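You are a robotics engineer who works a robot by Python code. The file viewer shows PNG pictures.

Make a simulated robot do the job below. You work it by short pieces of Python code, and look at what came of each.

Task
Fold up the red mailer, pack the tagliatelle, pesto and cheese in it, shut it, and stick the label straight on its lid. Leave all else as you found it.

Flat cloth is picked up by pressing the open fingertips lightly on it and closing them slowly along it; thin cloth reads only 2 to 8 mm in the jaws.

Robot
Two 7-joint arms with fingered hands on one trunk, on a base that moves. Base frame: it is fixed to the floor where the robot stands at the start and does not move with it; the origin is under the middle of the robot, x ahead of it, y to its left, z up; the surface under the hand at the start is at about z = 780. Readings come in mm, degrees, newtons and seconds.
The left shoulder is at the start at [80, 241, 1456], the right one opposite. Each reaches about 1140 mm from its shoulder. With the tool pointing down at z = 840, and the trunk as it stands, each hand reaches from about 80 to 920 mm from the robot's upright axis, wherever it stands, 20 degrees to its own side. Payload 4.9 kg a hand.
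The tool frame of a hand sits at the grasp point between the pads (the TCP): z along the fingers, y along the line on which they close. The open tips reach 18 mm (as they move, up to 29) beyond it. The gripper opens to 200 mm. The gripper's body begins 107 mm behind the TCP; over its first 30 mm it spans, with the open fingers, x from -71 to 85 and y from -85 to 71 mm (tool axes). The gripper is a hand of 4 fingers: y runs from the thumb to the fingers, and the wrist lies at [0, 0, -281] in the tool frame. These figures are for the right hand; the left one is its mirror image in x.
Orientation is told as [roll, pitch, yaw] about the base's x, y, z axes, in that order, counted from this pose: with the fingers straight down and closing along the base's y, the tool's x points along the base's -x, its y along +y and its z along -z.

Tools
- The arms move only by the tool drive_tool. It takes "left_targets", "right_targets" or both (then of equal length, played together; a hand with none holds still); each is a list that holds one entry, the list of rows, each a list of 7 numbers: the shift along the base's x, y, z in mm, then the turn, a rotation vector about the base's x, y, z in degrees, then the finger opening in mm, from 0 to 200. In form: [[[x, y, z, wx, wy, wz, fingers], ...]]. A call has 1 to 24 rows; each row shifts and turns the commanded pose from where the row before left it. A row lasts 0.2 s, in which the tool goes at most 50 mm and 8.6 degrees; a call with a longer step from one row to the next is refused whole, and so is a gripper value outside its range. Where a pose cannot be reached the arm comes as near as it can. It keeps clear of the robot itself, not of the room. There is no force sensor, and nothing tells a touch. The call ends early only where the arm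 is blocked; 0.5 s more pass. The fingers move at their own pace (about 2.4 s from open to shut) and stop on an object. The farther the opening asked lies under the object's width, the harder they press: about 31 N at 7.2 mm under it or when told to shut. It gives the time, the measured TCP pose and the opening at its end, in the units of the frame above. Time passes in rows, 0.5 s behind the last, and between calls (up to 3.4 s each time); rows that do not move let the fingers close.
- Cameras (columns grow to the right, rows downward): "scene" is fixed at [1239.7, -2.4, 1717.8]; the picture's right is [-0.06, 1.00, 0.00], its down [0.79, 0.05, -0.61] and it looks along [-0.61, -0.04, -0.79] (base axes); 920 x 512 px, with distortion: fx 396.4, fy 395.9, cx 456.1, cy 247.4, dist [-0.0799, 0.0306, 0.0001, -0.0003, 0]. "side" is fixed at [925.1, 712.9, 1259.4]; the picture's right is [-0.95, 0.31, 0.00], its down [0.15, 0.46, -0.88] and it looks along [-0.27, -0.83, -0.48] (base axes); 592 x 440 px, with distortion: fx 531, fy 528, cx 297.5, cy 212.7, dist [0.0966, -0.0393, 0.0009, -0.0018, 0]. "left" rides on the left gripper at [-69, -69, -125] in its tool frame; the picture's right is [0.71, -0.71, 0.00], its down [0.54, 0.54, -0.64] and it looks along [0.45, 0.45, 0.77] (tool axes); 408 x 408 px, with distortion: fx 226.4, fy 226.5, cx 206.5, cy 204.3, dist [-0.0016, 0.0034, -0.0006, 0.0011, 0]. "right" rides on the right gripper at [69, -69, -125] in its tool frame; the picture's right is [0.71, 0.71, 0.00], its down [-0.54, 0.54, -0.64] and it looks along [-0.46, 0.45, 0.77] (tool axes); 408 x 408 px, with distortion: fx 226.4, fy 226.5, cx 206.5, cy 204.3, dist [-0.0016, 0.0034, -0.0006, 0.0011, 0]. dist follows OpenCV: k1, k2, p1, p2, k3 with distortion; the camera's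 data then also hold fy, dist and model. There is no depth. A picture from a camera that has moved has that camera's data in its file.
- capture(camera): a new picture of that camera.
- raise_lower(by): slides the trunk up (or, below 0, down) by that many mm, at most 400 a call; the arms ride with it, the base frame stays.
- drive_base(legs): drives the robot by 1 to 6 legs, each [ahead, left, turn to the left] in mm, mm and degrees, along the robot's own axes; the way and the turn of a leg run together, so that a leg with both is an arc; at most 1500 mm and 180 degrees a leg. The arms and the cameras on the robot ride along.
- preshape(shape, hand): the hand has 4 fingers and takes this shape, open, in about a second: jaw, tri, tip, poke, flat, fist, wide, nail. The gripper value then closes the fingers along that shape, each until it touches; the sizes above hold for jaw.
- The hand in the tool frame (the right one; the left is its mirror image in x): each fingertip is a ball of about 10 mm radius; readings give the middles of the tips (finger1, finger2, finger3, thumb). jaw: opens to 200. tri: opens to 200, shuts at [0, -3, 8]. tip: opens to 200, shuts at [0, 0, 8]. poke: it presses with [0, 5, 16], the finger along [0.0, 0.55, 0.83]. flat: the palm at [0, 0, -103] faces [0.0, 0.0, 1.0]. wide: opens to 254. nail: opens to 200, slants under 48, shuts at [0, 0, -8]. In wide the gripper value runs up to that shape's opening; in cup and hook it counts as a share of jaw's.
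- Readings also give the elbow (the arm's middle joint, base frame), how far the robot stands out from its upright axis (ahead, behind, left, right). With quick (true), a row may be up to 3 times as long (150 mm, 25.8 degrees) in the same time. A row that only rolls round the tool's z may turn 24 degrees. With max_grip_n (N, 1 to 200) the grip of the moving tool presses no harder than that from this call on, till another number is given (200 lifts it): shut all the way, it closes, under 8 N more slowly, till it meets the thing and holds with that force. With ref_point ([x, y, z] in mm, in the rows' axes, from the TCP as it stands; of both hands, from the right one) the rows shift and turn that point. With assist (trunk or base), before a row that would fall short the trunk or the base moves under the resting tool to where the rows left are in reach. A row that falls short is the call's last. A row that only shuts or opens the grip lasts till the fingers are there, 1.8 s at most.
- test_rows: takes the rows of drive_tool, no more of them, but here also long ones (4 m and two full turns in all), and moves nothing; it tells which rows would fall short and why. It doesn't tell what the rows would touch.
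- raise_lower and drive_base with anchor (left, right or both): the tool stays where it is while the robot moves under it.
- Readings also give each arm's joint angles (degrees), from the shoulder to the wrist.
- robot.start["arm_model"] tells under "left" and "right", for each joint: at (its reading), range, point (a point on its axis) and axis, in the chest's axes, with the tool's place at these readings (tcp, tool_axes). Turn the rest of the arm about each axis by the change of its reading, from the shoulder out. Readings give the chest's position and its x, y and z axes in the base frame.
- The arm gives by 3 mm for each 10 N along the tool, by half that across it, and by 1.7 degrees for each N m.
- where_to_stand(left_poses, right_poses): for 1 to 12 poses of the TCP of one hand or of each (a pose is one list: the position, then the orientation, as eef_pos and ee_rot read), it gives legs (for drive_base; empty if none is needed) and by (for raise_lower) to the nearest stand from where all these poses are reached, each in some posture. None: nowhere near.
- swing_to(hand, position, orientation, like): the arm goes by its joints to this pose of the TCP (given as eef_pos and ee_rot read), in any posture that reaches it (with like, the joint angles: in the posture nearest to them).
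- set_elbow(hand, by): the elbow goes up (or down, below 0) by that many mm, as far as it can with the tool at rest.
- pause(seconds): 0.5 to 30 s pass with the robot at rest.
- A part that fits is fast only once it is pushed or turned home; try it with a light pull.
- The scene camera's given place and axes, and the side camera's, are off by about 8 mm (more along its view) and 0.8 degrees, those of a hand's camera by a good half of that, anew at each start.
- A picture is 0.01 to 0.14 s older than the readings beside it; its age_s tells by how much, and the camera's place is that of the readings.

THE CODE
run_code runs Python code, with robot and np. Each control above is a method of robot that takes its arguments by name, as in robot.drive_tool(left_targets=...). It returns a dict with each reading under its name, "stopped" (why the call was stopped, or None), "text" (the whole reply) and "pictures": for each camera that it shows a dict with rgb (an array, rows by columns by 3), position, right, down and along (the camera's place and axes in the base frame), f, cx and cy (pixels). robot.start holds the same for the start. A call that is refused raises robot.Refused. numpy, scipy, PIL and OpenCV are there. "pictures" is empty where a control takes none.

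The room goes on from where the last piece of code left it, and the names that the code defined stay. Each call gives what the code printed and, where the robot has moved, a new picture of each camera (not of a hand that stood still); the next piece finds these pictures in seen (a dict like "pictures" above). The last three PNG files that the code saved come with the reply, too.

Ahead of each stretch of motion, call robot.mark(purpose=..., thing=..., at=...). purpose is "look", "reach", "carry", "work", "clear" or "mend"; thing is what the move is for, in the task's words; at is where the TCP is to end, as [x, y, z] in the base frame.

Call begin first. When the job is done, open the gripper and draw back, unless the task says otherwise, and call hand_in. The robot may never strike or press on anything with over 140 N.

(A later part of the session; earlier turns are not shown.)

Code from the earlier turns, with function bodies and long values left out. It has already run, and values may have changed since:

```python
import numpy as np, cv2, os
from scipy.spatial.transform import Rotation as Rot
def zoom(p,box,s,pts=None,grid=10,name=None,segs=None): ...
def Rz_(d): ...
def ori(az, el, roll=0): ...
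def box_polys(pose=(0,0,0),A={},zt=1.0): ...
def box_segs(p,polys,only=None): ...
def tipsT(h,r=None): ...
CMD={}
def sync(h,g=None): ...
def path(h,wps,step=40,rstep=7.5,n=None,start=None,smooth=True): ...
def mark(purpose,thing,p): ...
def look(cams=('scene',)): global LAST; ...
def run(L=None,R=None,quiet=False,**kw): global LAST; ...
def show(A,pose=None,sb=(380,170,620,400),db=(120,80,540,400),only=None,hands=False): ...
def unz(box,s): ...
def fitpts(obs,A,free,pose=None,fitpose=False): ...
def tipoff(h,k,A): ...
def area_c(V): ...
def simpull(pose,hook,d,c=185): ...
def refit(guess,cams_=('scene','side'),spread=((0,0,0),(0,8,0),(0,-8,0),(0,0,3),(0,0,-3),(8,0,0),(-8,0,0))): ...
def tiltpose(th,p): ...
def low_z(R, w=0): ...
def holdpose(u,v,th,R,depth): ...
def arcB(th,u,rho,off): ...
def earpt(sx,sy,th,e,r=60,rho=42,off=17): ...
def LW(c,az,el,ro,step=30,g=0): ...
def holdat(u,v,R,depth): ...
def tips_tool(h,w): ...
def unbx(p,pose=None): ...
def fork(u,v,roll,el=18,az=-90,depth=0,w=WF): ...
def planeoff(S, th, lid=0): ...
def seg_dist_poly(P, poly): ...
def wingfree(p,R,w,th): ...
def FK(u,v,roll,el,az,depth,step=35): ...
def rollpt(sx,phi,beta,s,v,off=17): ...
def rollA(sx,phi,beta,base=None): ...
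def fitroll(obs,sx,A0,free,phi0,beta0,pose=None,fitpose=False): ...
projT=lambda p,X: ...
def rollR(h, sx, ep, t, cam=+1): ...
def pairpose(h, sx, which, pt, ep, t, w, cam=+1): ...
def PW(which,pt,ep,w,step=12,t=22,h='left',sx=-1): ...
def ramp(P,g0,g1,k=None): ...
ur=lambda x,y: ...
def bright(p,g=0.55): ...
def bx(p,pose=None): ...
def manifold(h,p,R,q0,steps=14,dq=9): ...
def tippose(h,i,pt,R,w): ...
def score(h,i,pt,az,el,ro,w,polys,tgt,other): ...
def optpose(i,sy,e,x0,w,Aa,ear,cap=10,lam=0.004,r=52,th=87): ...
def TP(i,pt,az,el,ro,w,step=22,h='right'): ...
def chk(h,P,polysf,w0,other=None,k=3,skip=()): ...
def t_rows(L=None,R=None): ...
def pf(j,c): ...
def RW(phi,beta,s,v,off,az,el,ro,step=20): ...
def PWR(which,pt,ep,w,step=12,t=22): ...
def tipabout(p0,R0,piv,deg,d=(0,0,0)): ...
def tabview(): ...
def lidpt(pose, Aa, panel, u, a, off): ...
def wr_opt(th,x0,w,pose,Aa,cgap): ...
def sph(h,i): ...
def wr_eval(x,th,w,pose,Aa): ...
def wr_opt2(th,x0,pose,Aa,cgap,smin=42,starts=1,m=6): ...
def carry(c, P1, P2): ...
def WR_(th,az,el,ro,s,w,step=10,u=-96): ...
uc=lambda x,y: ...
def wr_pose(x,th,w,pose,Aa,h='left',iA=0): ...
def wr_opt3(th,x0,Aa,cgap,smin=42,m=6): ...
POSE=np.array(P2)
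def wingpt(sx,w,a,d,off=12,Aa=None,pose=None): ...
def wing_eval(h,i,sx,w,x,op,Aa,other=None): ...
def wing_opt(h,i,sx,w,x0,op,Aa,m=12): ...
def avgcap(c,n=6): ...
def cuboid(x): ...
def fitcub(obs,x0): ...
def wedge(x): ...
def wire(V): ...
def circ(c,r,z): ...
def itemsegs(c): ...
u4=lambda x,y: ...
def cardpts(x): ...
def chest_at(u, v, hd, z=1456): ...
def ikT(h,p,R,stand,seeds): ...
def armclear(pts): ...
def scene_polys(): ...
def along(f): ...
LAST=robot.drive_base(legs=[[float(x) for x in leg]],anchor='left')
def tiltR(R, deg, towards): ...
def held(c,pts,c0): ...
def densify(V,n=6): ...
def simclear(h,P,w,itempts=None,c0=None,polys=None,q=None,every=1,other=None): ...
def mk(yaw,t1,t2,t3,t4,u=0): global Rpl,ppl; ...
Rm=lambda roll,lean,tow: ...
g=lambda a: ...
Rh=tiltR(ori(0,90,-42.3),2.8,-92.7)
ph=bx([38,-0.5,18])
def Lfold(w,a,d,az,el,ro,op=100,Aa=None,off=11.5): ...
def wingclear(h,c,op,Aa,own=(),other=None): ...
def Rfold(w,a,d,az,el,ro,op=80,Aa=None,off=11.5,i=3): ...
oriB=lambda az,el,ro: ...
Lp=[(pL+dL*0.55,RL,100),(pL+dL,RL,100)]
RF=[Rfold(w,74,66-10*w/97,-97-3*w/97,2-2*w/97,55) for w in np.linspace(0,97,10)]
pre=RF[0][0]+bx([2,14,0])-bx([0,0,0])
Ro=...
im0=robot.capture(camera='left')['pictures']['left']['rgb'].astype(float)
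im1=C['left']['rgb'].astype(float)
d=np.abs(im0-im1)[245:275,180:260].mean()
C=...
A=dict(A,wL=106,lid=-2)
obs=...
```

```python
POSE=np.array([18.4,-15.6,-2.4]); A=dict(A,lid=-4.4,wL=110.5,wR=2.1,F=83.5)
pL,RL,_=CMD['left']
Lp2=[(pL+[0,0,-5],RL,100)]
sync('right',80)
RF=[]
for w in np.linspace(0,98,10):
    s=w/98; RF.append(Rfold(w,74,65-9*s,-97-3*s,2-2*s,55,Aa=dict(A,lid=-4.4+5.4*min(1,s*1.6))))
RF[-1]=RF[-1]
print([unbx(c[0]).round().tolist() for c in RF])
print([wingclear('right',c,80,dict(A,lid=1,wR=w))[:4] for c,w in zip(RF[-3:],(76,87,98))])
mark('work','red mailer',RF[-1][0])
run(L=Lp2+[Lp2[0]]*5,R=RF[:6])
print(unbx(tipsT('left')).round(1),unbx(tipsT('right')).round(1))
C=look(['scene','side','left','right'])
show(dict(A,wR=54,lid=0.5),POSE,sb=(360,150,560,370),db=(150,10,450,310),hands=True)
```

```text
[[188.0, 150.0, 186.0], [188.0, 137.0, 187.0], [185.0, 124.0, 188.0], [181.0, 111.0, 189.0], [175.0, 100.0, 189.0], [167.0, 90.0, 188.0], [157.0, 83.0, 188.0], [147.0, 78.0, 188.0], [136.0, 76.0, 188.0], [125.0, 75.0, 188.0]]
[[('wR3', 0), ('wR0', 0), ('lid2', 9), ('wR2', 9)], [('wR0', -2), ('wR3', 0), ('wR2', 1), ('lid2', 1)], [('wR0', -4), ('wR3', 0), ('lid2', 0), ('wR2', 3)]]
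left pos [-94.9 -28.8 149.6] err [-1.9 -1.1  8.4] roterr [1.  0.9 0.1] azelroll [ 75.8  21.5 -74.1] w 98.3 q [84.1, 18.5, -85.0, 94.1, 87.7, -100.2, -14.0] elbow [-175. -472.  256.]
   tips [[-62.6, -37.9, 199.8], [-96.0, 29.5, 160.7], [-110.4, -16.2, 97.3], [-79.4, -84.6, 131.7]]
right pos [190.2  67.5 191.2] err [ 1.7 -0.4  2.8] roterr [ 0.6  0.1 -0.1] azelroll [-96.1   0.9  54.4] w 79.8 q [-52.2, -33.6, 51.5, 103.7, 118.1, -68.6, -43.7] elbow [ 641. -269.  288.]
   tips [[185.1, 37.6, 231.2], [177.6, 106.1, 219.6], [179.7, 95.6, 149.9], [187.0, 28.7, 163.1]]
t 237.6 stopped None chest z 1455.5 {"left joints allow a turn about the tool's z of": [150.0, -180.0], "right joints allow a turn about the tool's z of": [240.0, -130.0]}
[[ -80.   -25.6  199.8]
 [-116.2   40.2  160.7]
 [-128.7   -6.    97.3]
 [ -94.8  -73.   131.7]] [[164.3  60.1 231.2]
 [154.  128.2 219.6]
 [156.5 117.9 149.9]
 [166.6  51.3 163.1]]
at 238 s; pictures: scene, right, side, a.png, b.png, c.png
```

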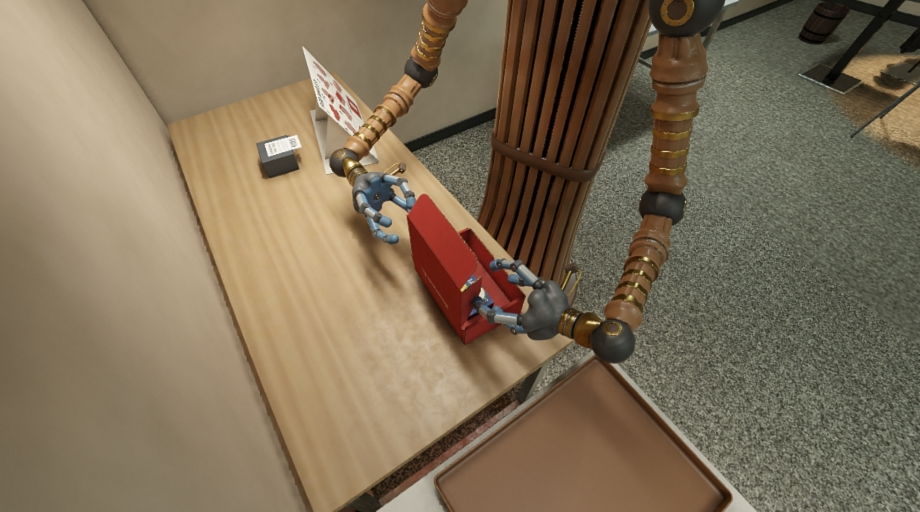

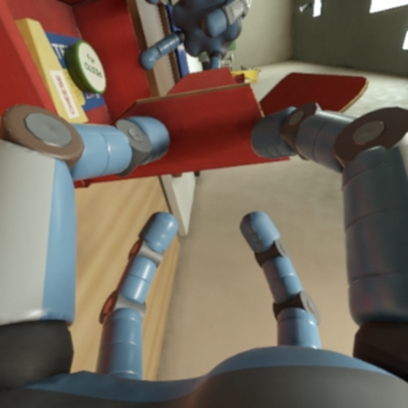

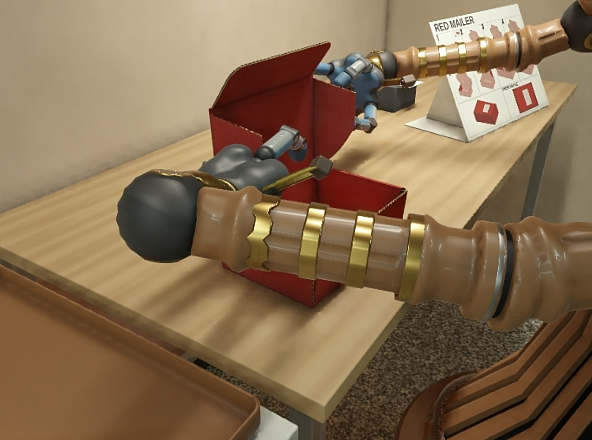

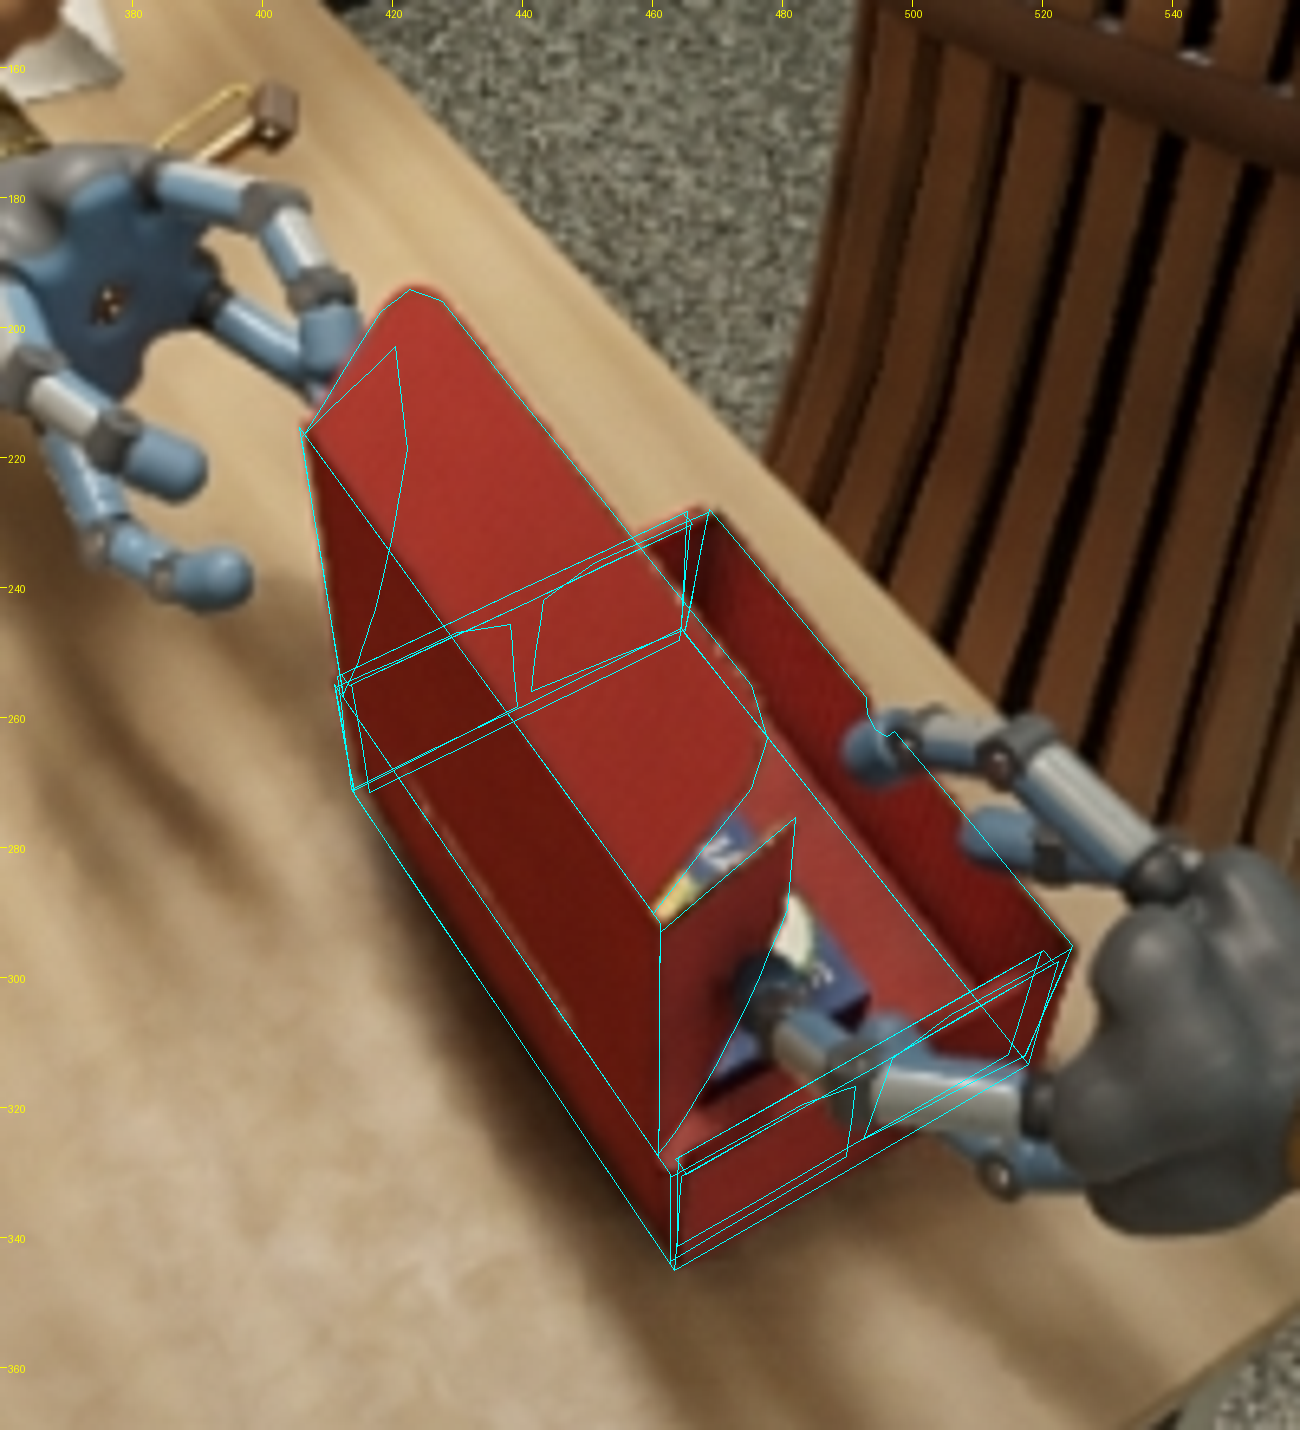

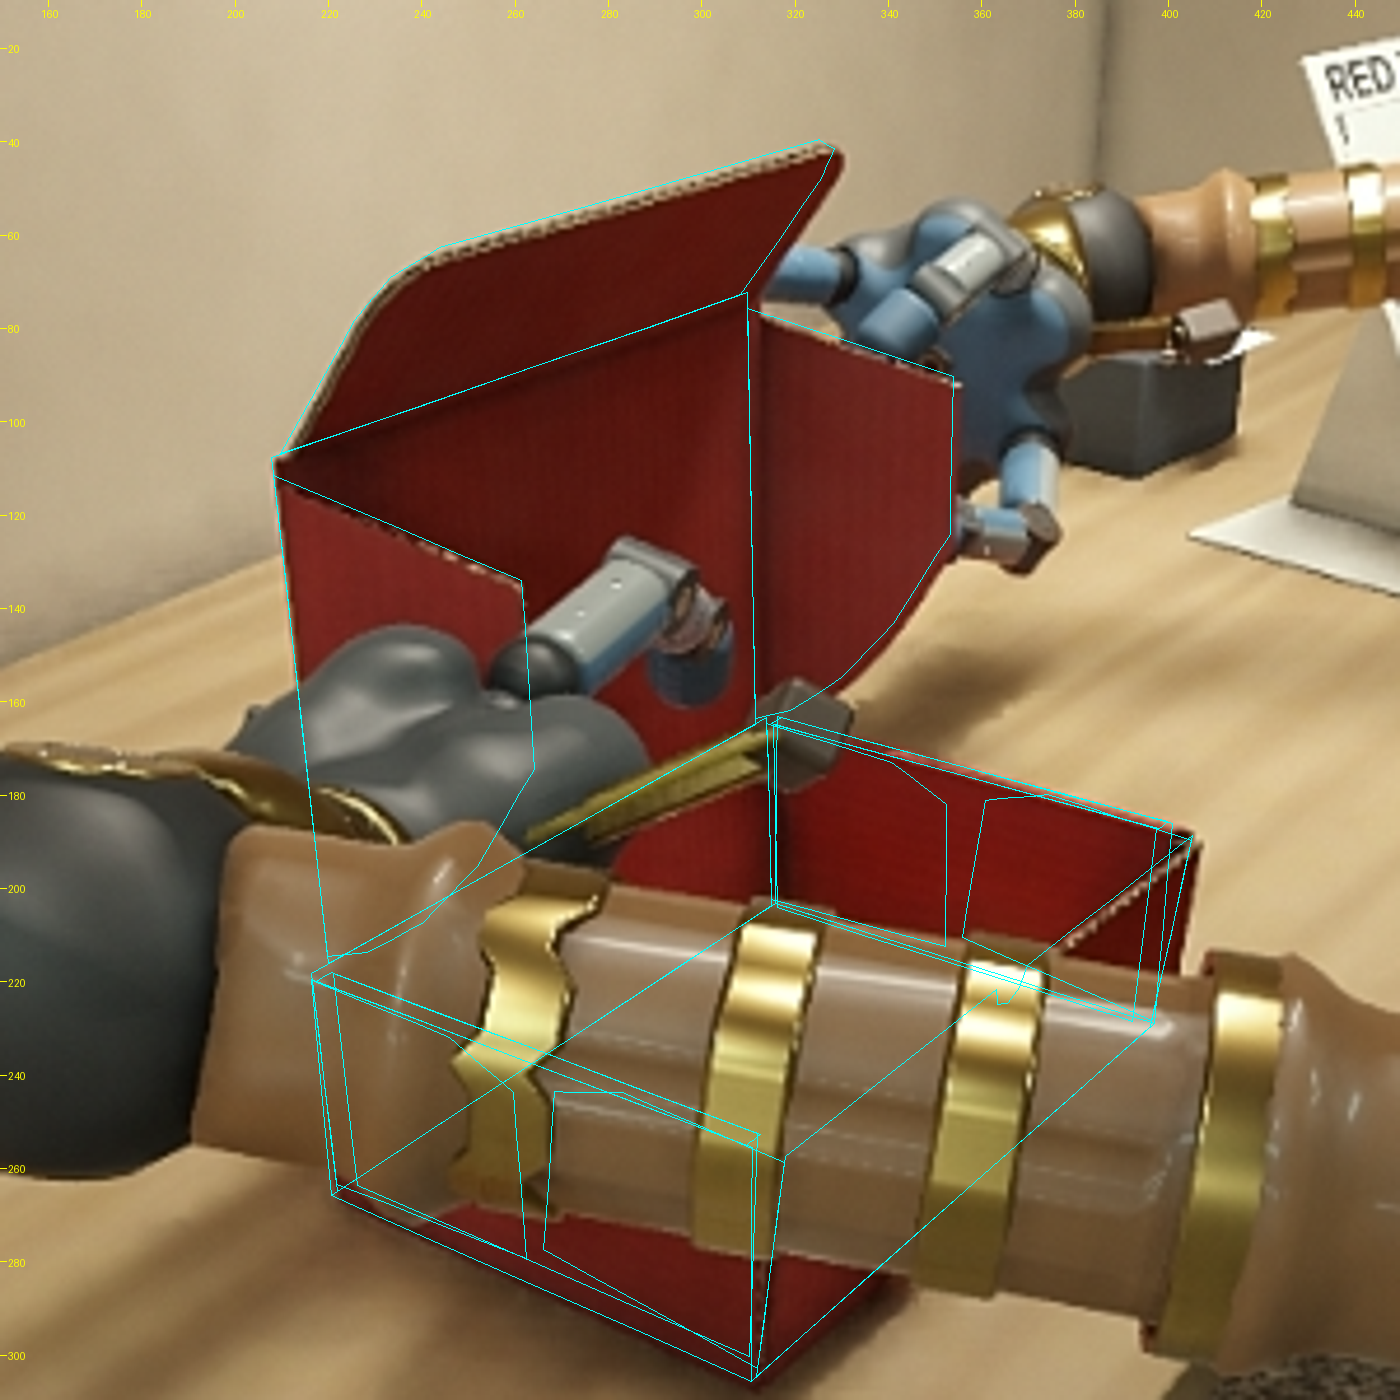

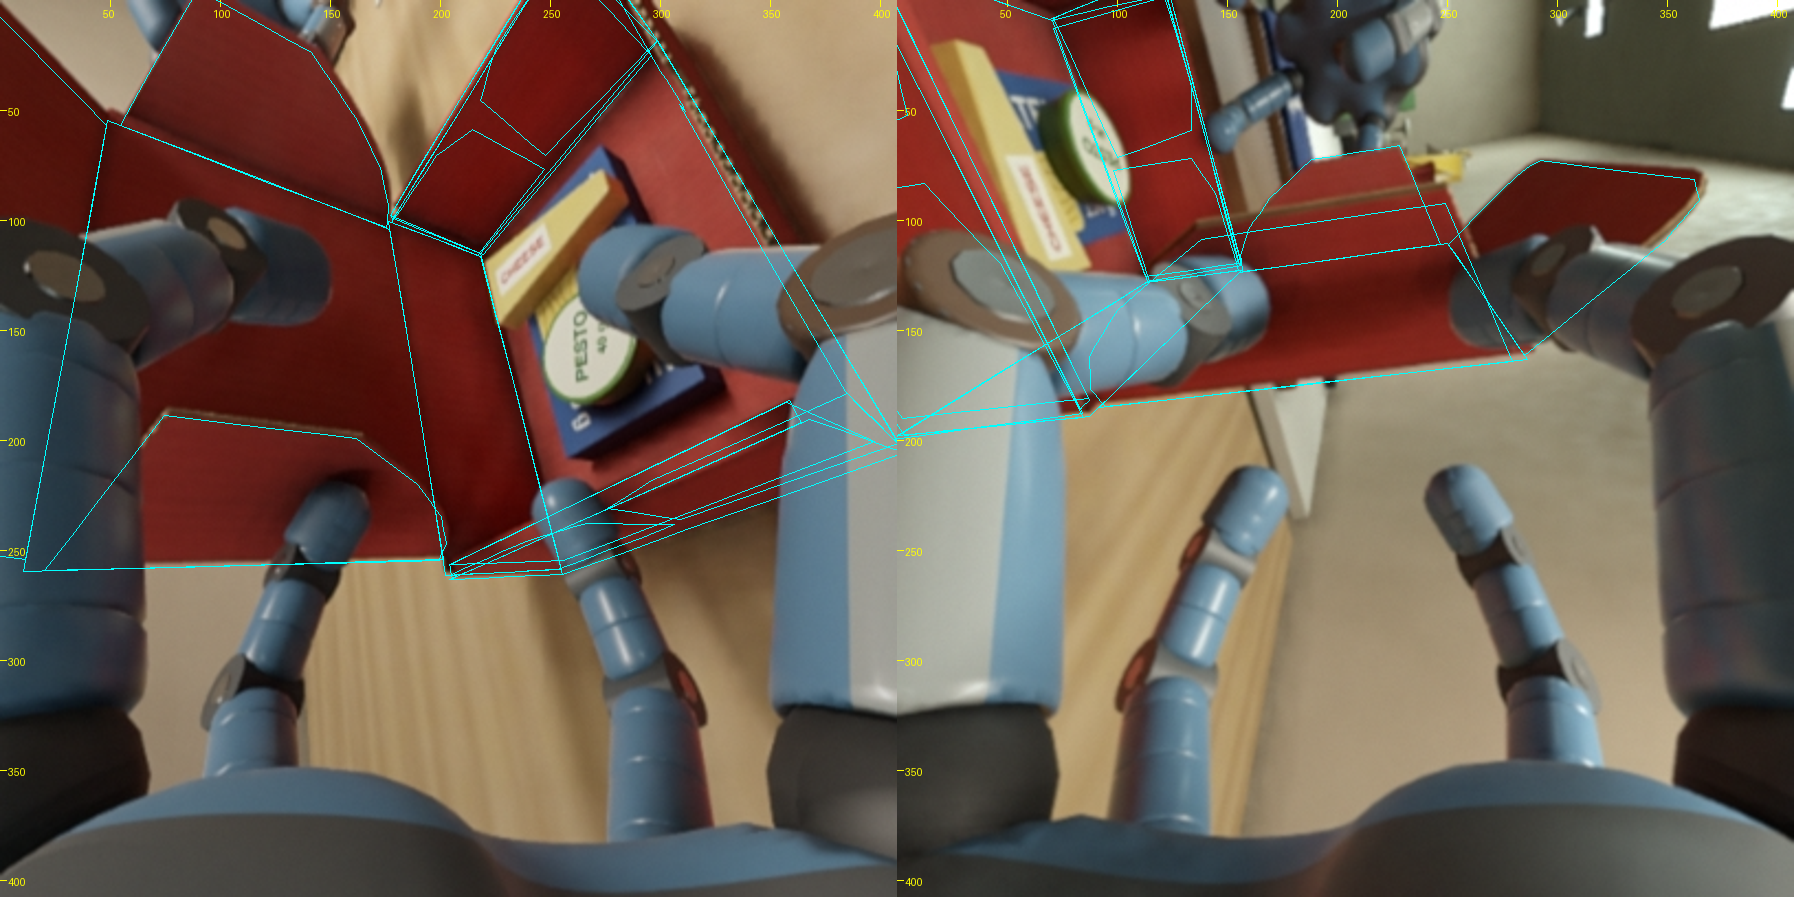

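```python
def lidrot(th):
    # rotation (T frame) of the lid from upright (lid=2 in the model is upright as B=88) to angle th
    ax=Rz_(POSE[2])@[1,0,0]; return Rot.from_rotvec(np.radians(th)*ax).as_matrix()
def Rdraw(th,a,rho,yaw,op,depth):
    # hook finger (1) behind the lid at height a, depth = its u; hand turned with the lid
    Aa=dict(A,lid=th); R=lidrot(th-2)@oriB(yaw,0,rho)
    return (tippose('right',1,lidpt(POSE,Aa,'lid',depth,a,-11.5),R,op),R,op)
sync('right',80)
RA=[Rfold(w,75,d,az,0,ro,Aa=dict(A,lid=1.5)) for w,d,az,ro in((68,58.5,-99,54),(79,57,-99.5,52),(90,56,-100,49),(101,55,-100,46))]
for c,w in zip(RA,(68,79,90,101)): print(w,unbx(tips_tool('right',80)@c[1].T+c[0]).round().tolist(),wingclear('right',c,80,dict(A,lid=1.5,wR=w))[:5])
ths=[6,12,18,24,30,36,41,45]
RD=[];LD=[]
for k,th in enumerate(ths):
    s=min(1,(th-1.5)/40); Aa=dict(A,lid=th,wL=100,wR=100)
    c=Rdraw(th,144+10*s,43.5,-100,75,111); RD.append(c)
    print('R',th,unbx(tips_tool('right',75)@c[1].T+c[0]).round().tolist(),wingclear('right',c,75,Aa)[:6])
for k,th in enumerate(ths):
    s=min(1,(k+1)/2.); wl=108-8*s; Aa=dict(A,lid=th,wL=wl,wR=100)
    c=Lfold(wl,78+12*s,48-2*min(1,k/6),73.5+8.5*s,21.5+7*s,-74,Aa=Aa); LD.append(c)
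    print('L',th,unbx(tips_tool('left',100)@c[1].T+c[0]).round().tolist(),wingclear('left',c,100,Aa)[:6])
```

```text
68 [[152.0, 51.0, 230.0], [141.0, 120.0, 219.0], [143.0, 109.0, 149.0], [154.0, 40.0, 160.0]] [('wR3', 0), ('wR0', 2), ('wR2', 17), ('lid2', 17), ('wR1', 24)]
79 [[142.0, 44.0, 230.0], [130.0, 114.0, 221.0], [132.0, 105.0, 151.0], [143.0, 36.0, 160.0]] [('wR3', 0), ('wR0', 0), ('lid2', 7), ('wR2', 7), ('wR1', 14)]
90 [[132.0, 38.0, 230.0], [119.0, 108.0, 226.0], [120.0, 103.0, 155.0], [133.0, 34.0, 160.0]] [('wR0', -1), ('wR3', 0), ('lid2', 2), ('wR2', 2), ('lid1', 6)]
101 [[122.0, 35.0, 231.0], [109.0, 104.0, 229.0], [110.0, 103.0, 159.0], [122.0, 33.0, 160.0]] [('wR0', 0), ('wR3', 0), ('lid2', 2), ('lid1', 3), ('wR2', 6)]
R 6 [[123.0, 24.0, 224.0], [111.0, 90.0, 230.0], [111.0, 97.0, 163.0], [122.0, 31.0, 157.0]] [('wR3', -1), ('wR0', 0), ('lid1', 0), ('lid2', 2), ('wR1', 4), ('wR2', 5)]
R 12 [[123.0, 10.0, 218.0], [111.0, 75.0, 231.0], [111.0, 88.0, 165.0], [122.0, 23.0, 152.0]] [('wR3', -1), ('wR0', 0), ('lid1', 0), ('lid2', 2), ('wR1', 4), ('wR2', 5)]
R 18 [[123.0, -4.0, 210.0], [111.0, 59.0, 230.0], [111.0, 79.0, 166.0], [122.0, 16.0, 146.0]] [('wR3', -1), ('lid1', 0), ('wR0', 0), ('lid2', 2), ('wR1', 4), ('wR2', 5)]
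R 24 [[123.0, -17.0, 201.0], [111.0, 44.0, 227.0], [111.0, 70.0, 166.0], [122.0, 10.0, 139.0]] [('wR3', -1), ('lid1', 0), ('wR0', 0), ('lid2', 2), ('wR1', 4), ('wR2', 5)]
R 30 [[123.0, -29.0, 191.0], [111.0, 28.0, 223.0], [111.0, 61.0, 165.0], [122.0, 4.0, 132.0]] [('wR3', -1), ('lid1', 0), ('wR0', 1), ('lid2', 2), ('wR1', 4), ('wR2', 5)]
R 36 [[123.0, -41.0, 179.0], [111.0, 13.0, 217.0], [111.0, 52.0, 163.0], [122.0, -2.0, 124.0]] [('wR3', -1), ('lid1', 0), ('wR0', 2), ('lid2', 2), ('wR1', 4), ('wR2', 5)]
R 41 [[123.0, -49.0, 168.0], [111.0, 1.0, 211.0], [111.0, 45.0, 160.0], [122.0, -6.0, 117.0]] [('wR3', -1), ('lid1', 0), ('lid2', 2), ('wR0', 2), ('wR1', 4), ('wR2', 5)]
R 45 [[123.0, -55.0, 159.0], [111.0, -8.0, 205.0], [111.0, 39.0, 157.0], [122.0, -8.0, 111.0]] [('wR3', -1), ('lid1', 0), ('lid2', 2), ('wR0', 2), ('wR1', 4), ('wR2', 5)]
L 6 [[-88.0, -35.0, 202.0], [-121.0, 34.0, 165.0], [-142.0, -13.0, 98.0], [-110.0, -82.0, 135.0]] [('wL1', 0), ('bL2', 5), ('L2', 5), ('iL2', 10), ('lid1', 32), ('wL0', 34)]
L 12 [[-94.0, -46.0, 201.0], [-124.0, 25.0, 165.0], [-153.0, -21.0, 99.0], [-124.0, -91.0, 136.0]] [('wL1', 0), ('L2', 15), ('bL2', 15), ('iL2', 21), ('wL0', 29), ('lid1', 30)]
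L 18 [[-94.0, -53.0, 194.0], [-124.0, 17.0, 158.0], [-153.0, -28.0, 92.0], [-124.0, -99.0, 128.0]] [('wL1', 0), ('L2', 11), ('bL2', 11), ('iL2', 18), ('wL0', 25), ('lid1', 28)]
L 24 [[-94.0, -60.0, 186.0], [-124.0, 10.0, 150.0], [-154.0, -35.0, 85.0], [-124.0, -106.0, 121.0]] [('wL1', 0), ('L2', 10), ('bL2', 10), ('iL2', 17), ('wL0', 22), ('F3', 27)]
L 30 [[-94.0, -66.0, 178.0], [-124.0, 4.0, 141.0], [-154.0, -41.0, 76.0], [-124.0, -112.0, 112.0]] [('wL1', 0), ('L2', 10), ('bL2', 12), ('iL2', 17), ('wL0', 19), ('F3', 22)]
L 36 [[-95.0, -72.0, 169.0], [-124.0, -1.0, 132.0], [-154.0, -47.0, 67.0], [-124.0, -117.0, 103.0]] [('wL1', 0), ('L2', 10), ('bL2', 16), ('iL2', 17), ('F3', 18), ('wL0', 19)]
L 41 [[-95.0, -75.0, 161.0], [-124.0, -4.0, 125.0], [-154.0, -50.0, 59.0], [-124.0, -121.0, 96.0]] [('wL1', 0), ('L2', 10), ('tuck0', 16), ('F3', 17), ('iL2', 17), ('wL0', 19)]
L 45 [[-95.0, -78.0, 154.0], [-124.0, -7.0, 118.0], [-154.0, -53.0, 53.0], [-124.0, -123.0, 89.0]] [('wL1', 0), ('L2', 10), ('tuck0', 11), ('F3', 17), ('iL2', 17), ('wL0', 20)]
at 238 s; pictures: none, as the robot has not moved
```

```python
cL=CMD['left']
lift=(cL[0]+[0,0,9],cL[1],100)
mark('work','red mailer',RD[2][0])
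run(L=[cL]*3+[lift]+LD[:3],R=RA+RD[:3])
print(unbx(tipsT('left')).round(1),unbx(tipsT('right')).round(1))
C=look(['scene','side','left','right'])
show(dict(A,wR=100,wL=100,lid=18),POSE,sb=(380,160,560,370),db=(150,10,450,310),hands=True)
```

```text
left pos [-113.6  -51.2  154.1] err [0.4 0.7 7.3] roterr [ 2.2  0.4 -0.3] azelroll [ 83.5  28.7 -71.5] w 101.7 q [80.0, 27.7, -87.8, 95.8, 89.7, -100.1, -17.0] elbow [-236. -478.  282.]
   tips [[-76.9, -66.5, 199.6], [-104.0, 6.7, 167.4], [-138.9, -26.7, 95.9], [-109.4, -108.2, 133.9]]
right pos [145.3  18.2 187. ] err [ 0.9  0.  -1.4] roterr [-0.4  0.2 -0.1] azelroll [-97.1   2.5  28.1] w 75.8 q [-46.6, -33.8, 41.3, 109.4, 112.1, -63.7, -68.1] elbow [ 632. -294.  287.]
   tips [[141.8, -25.1, 209.6], [133.2, 38.6, 226.8], [133.3, 57.4, 165.0], [142.0, -5.1, 144.3]]
t 239.5 stopped None chest z 1456.5 {"left joints allow a turn about the tool's z of": [150.0, -190.0], "right joints allow a turn about the tool's z of": [270.0, -100.0]}
[[ -93.1  -54.8  199.6]
 [-123.3   17.2  167.4]
 [-156.7  -17.7   95.9]
 [-123.8  -97.8  133.9]] [[123.7  -4.3 209.6]
 [112.4  58.9 226.8]
 [111.8  77.7 165. ]
 [123.1  15.7 144.3]]
at 240 s; pictures: scene, right, left, side, a.png, b.png, c.png
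```

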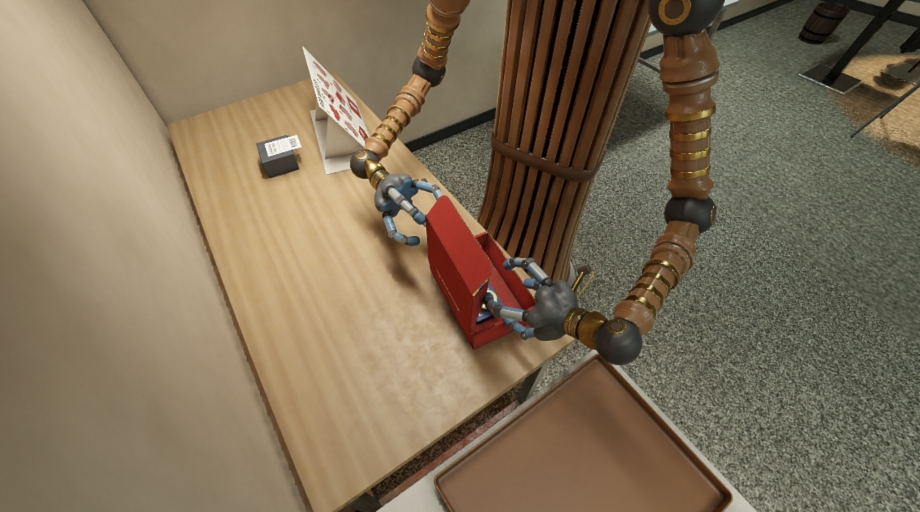

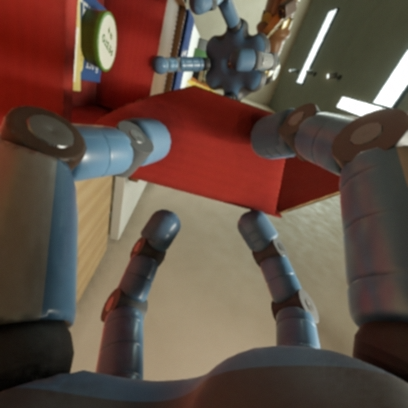

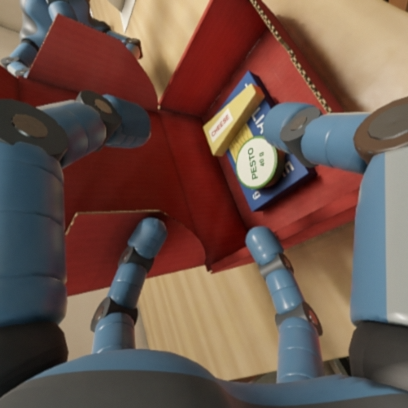

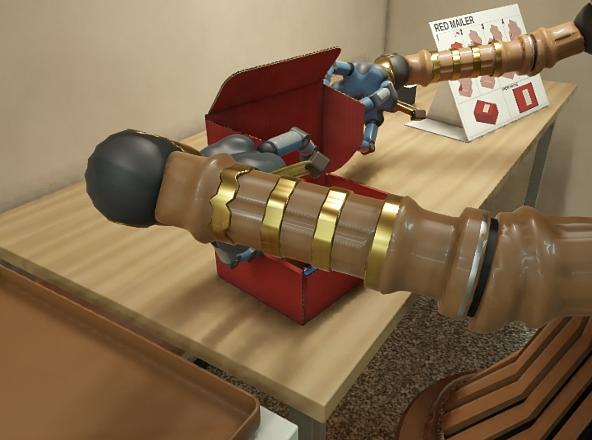

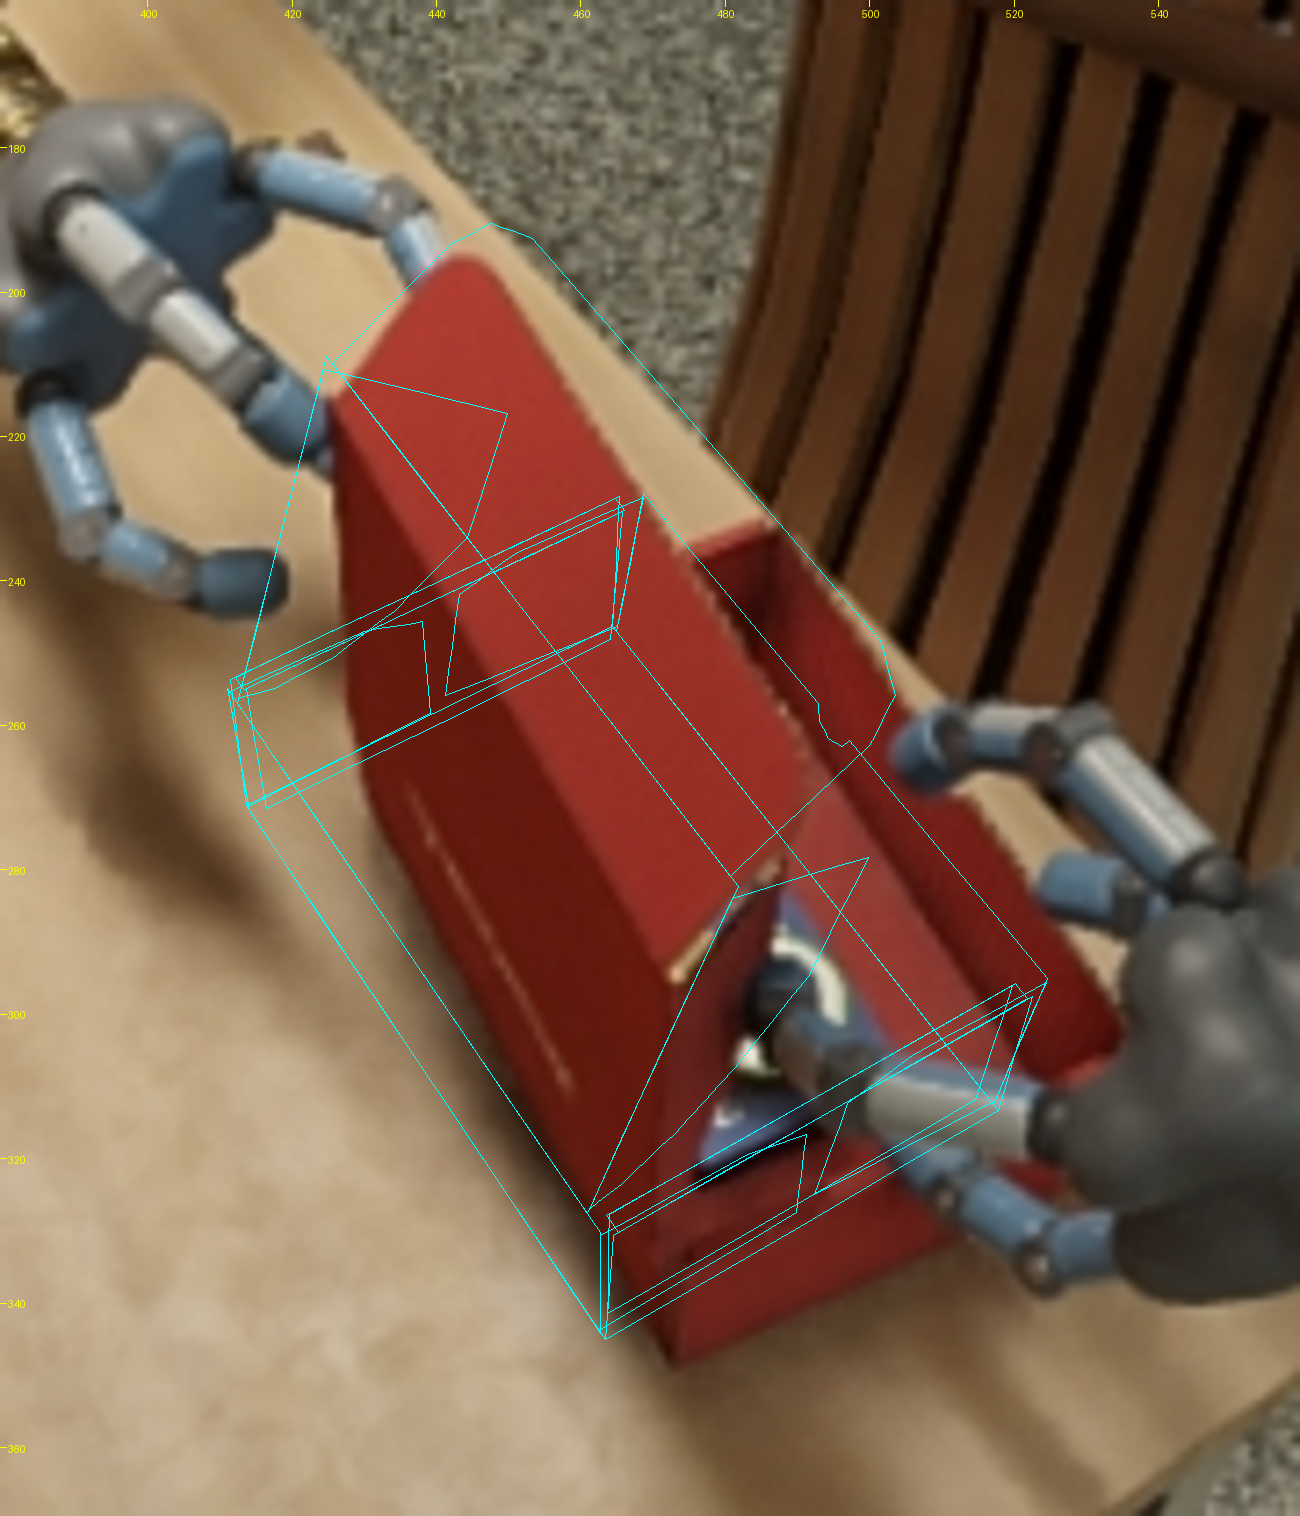

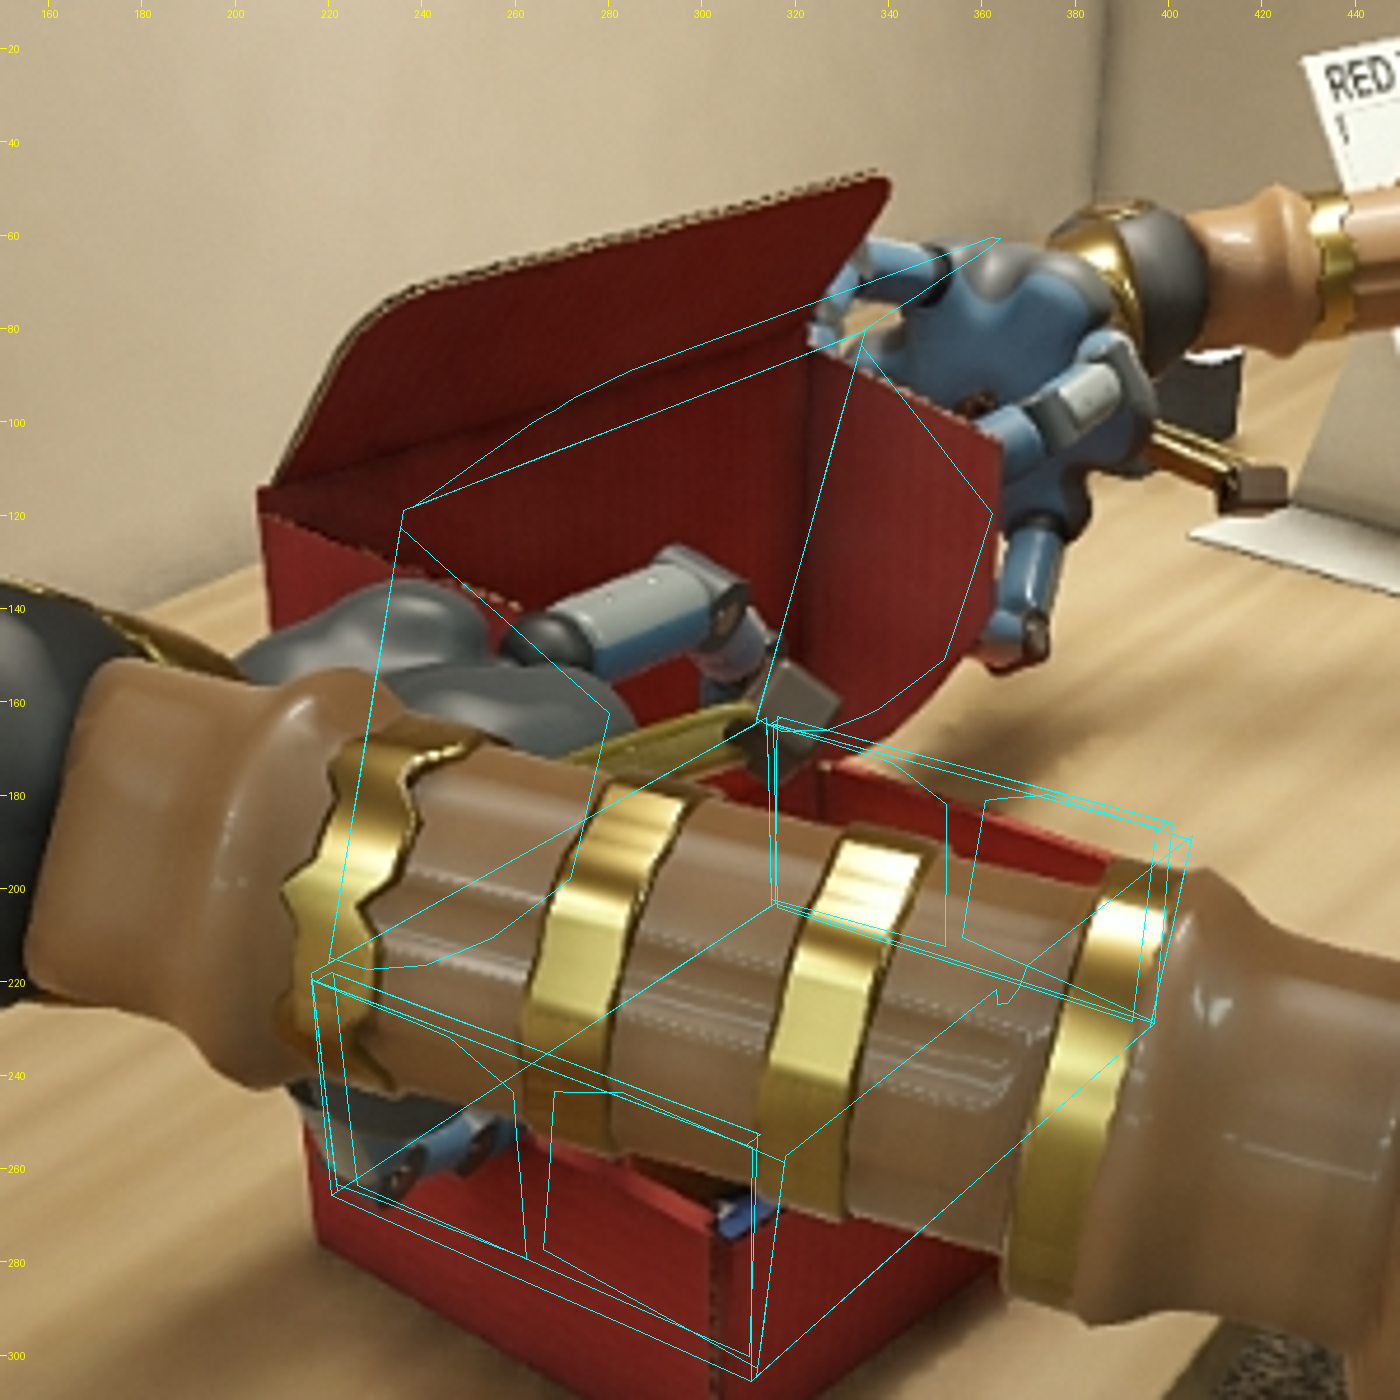

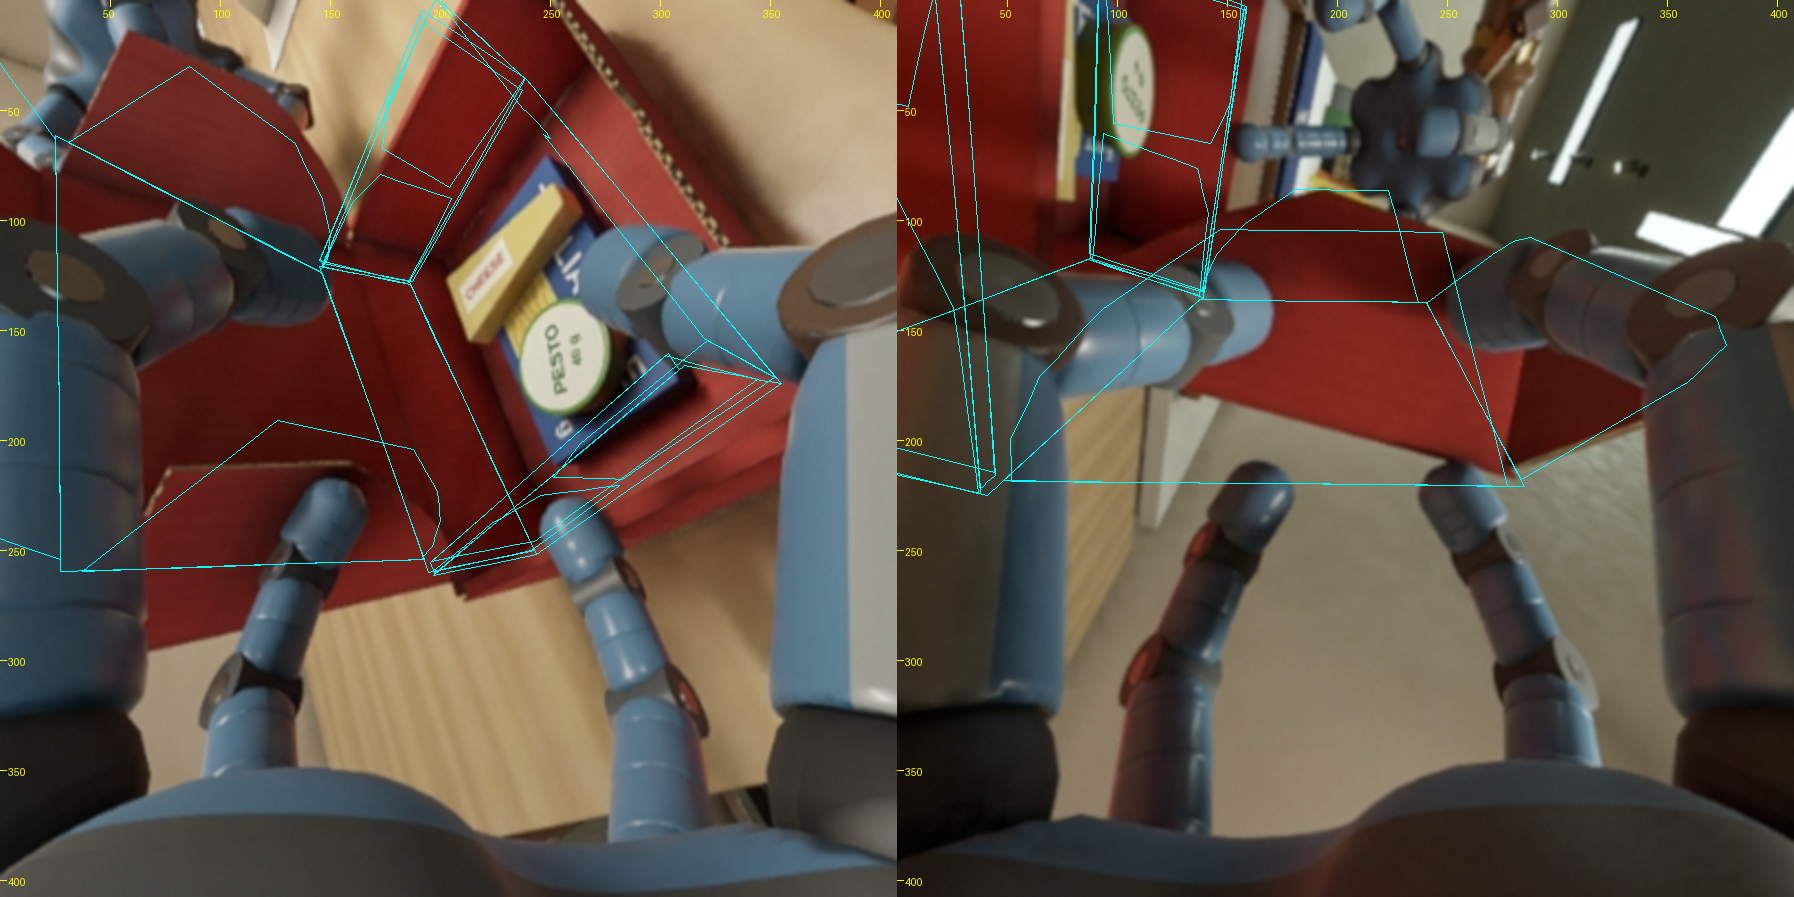

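```python
obs=[('side','lid',(-121,337.5),np.array([205,114])),('side','wR',(196,305),np.array([363.8,104.5])),('side','lid',(121,337.5),np.array([322.5,80.5])),('side','base',(-132,-86),np.array([302.5,325])),('side','base',(-132,86),np.array([218,275.5])),
('scene','base',(-132,86),np.array([473,349.3])),('scene','F',(129,-169),np.array([486.3,231.2])),('scene','lid',(121,337.5),np.array([425,214])),('scene','lid',(-121,337.5),np.array([471.8,295.5])),('scene','wL',(-196,305),np.array([488,277.5])),
('left','wL',(-196,305),np.array([76,212.5])),('left','wL',(-196,245),np.array([159,210])),('left','wR',(196,305),np.array([57.5,14])),('left','lid',(-121,170),np.array([206,265.5])),('left','lid',(121,170),np.array([157,108])),
('right','wR',(196,245),np.array([191,86])),('right','lid',(121,337.5),np.array([281,215]))]
A1,P1=fitpts(obs,dict(A,wR=100,wL=100,lid=3),['lid','wL','wR','F'],pose=[5,-45,-6],fitpose=True)
show(A1,P1,sb=(380,160,560,370),db=(150,10,450,340),hands=True)
```

```text
{'lid': 2.1, 'wL': 124.5, 'wR': 72.0, 'F': 84.6} [-12.9 -39.4  -7.4] [ 1.6  0.2  2.2 -1.2 -0.2 -1.9  0.2 -1.4 -0.9 -0.  -0.2  0.1  0.2  0.9  0.7  0.8  3.5 -0.2  2.1 -0.6  0.2 -0.1 -1.4  0.3 -0.3 -0.3 -1.5  0.6  0.1  7.3  0.4
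 -0.7 -2.7  1.4]
at 240 s; pictures: a.png, b.png, c.png
```

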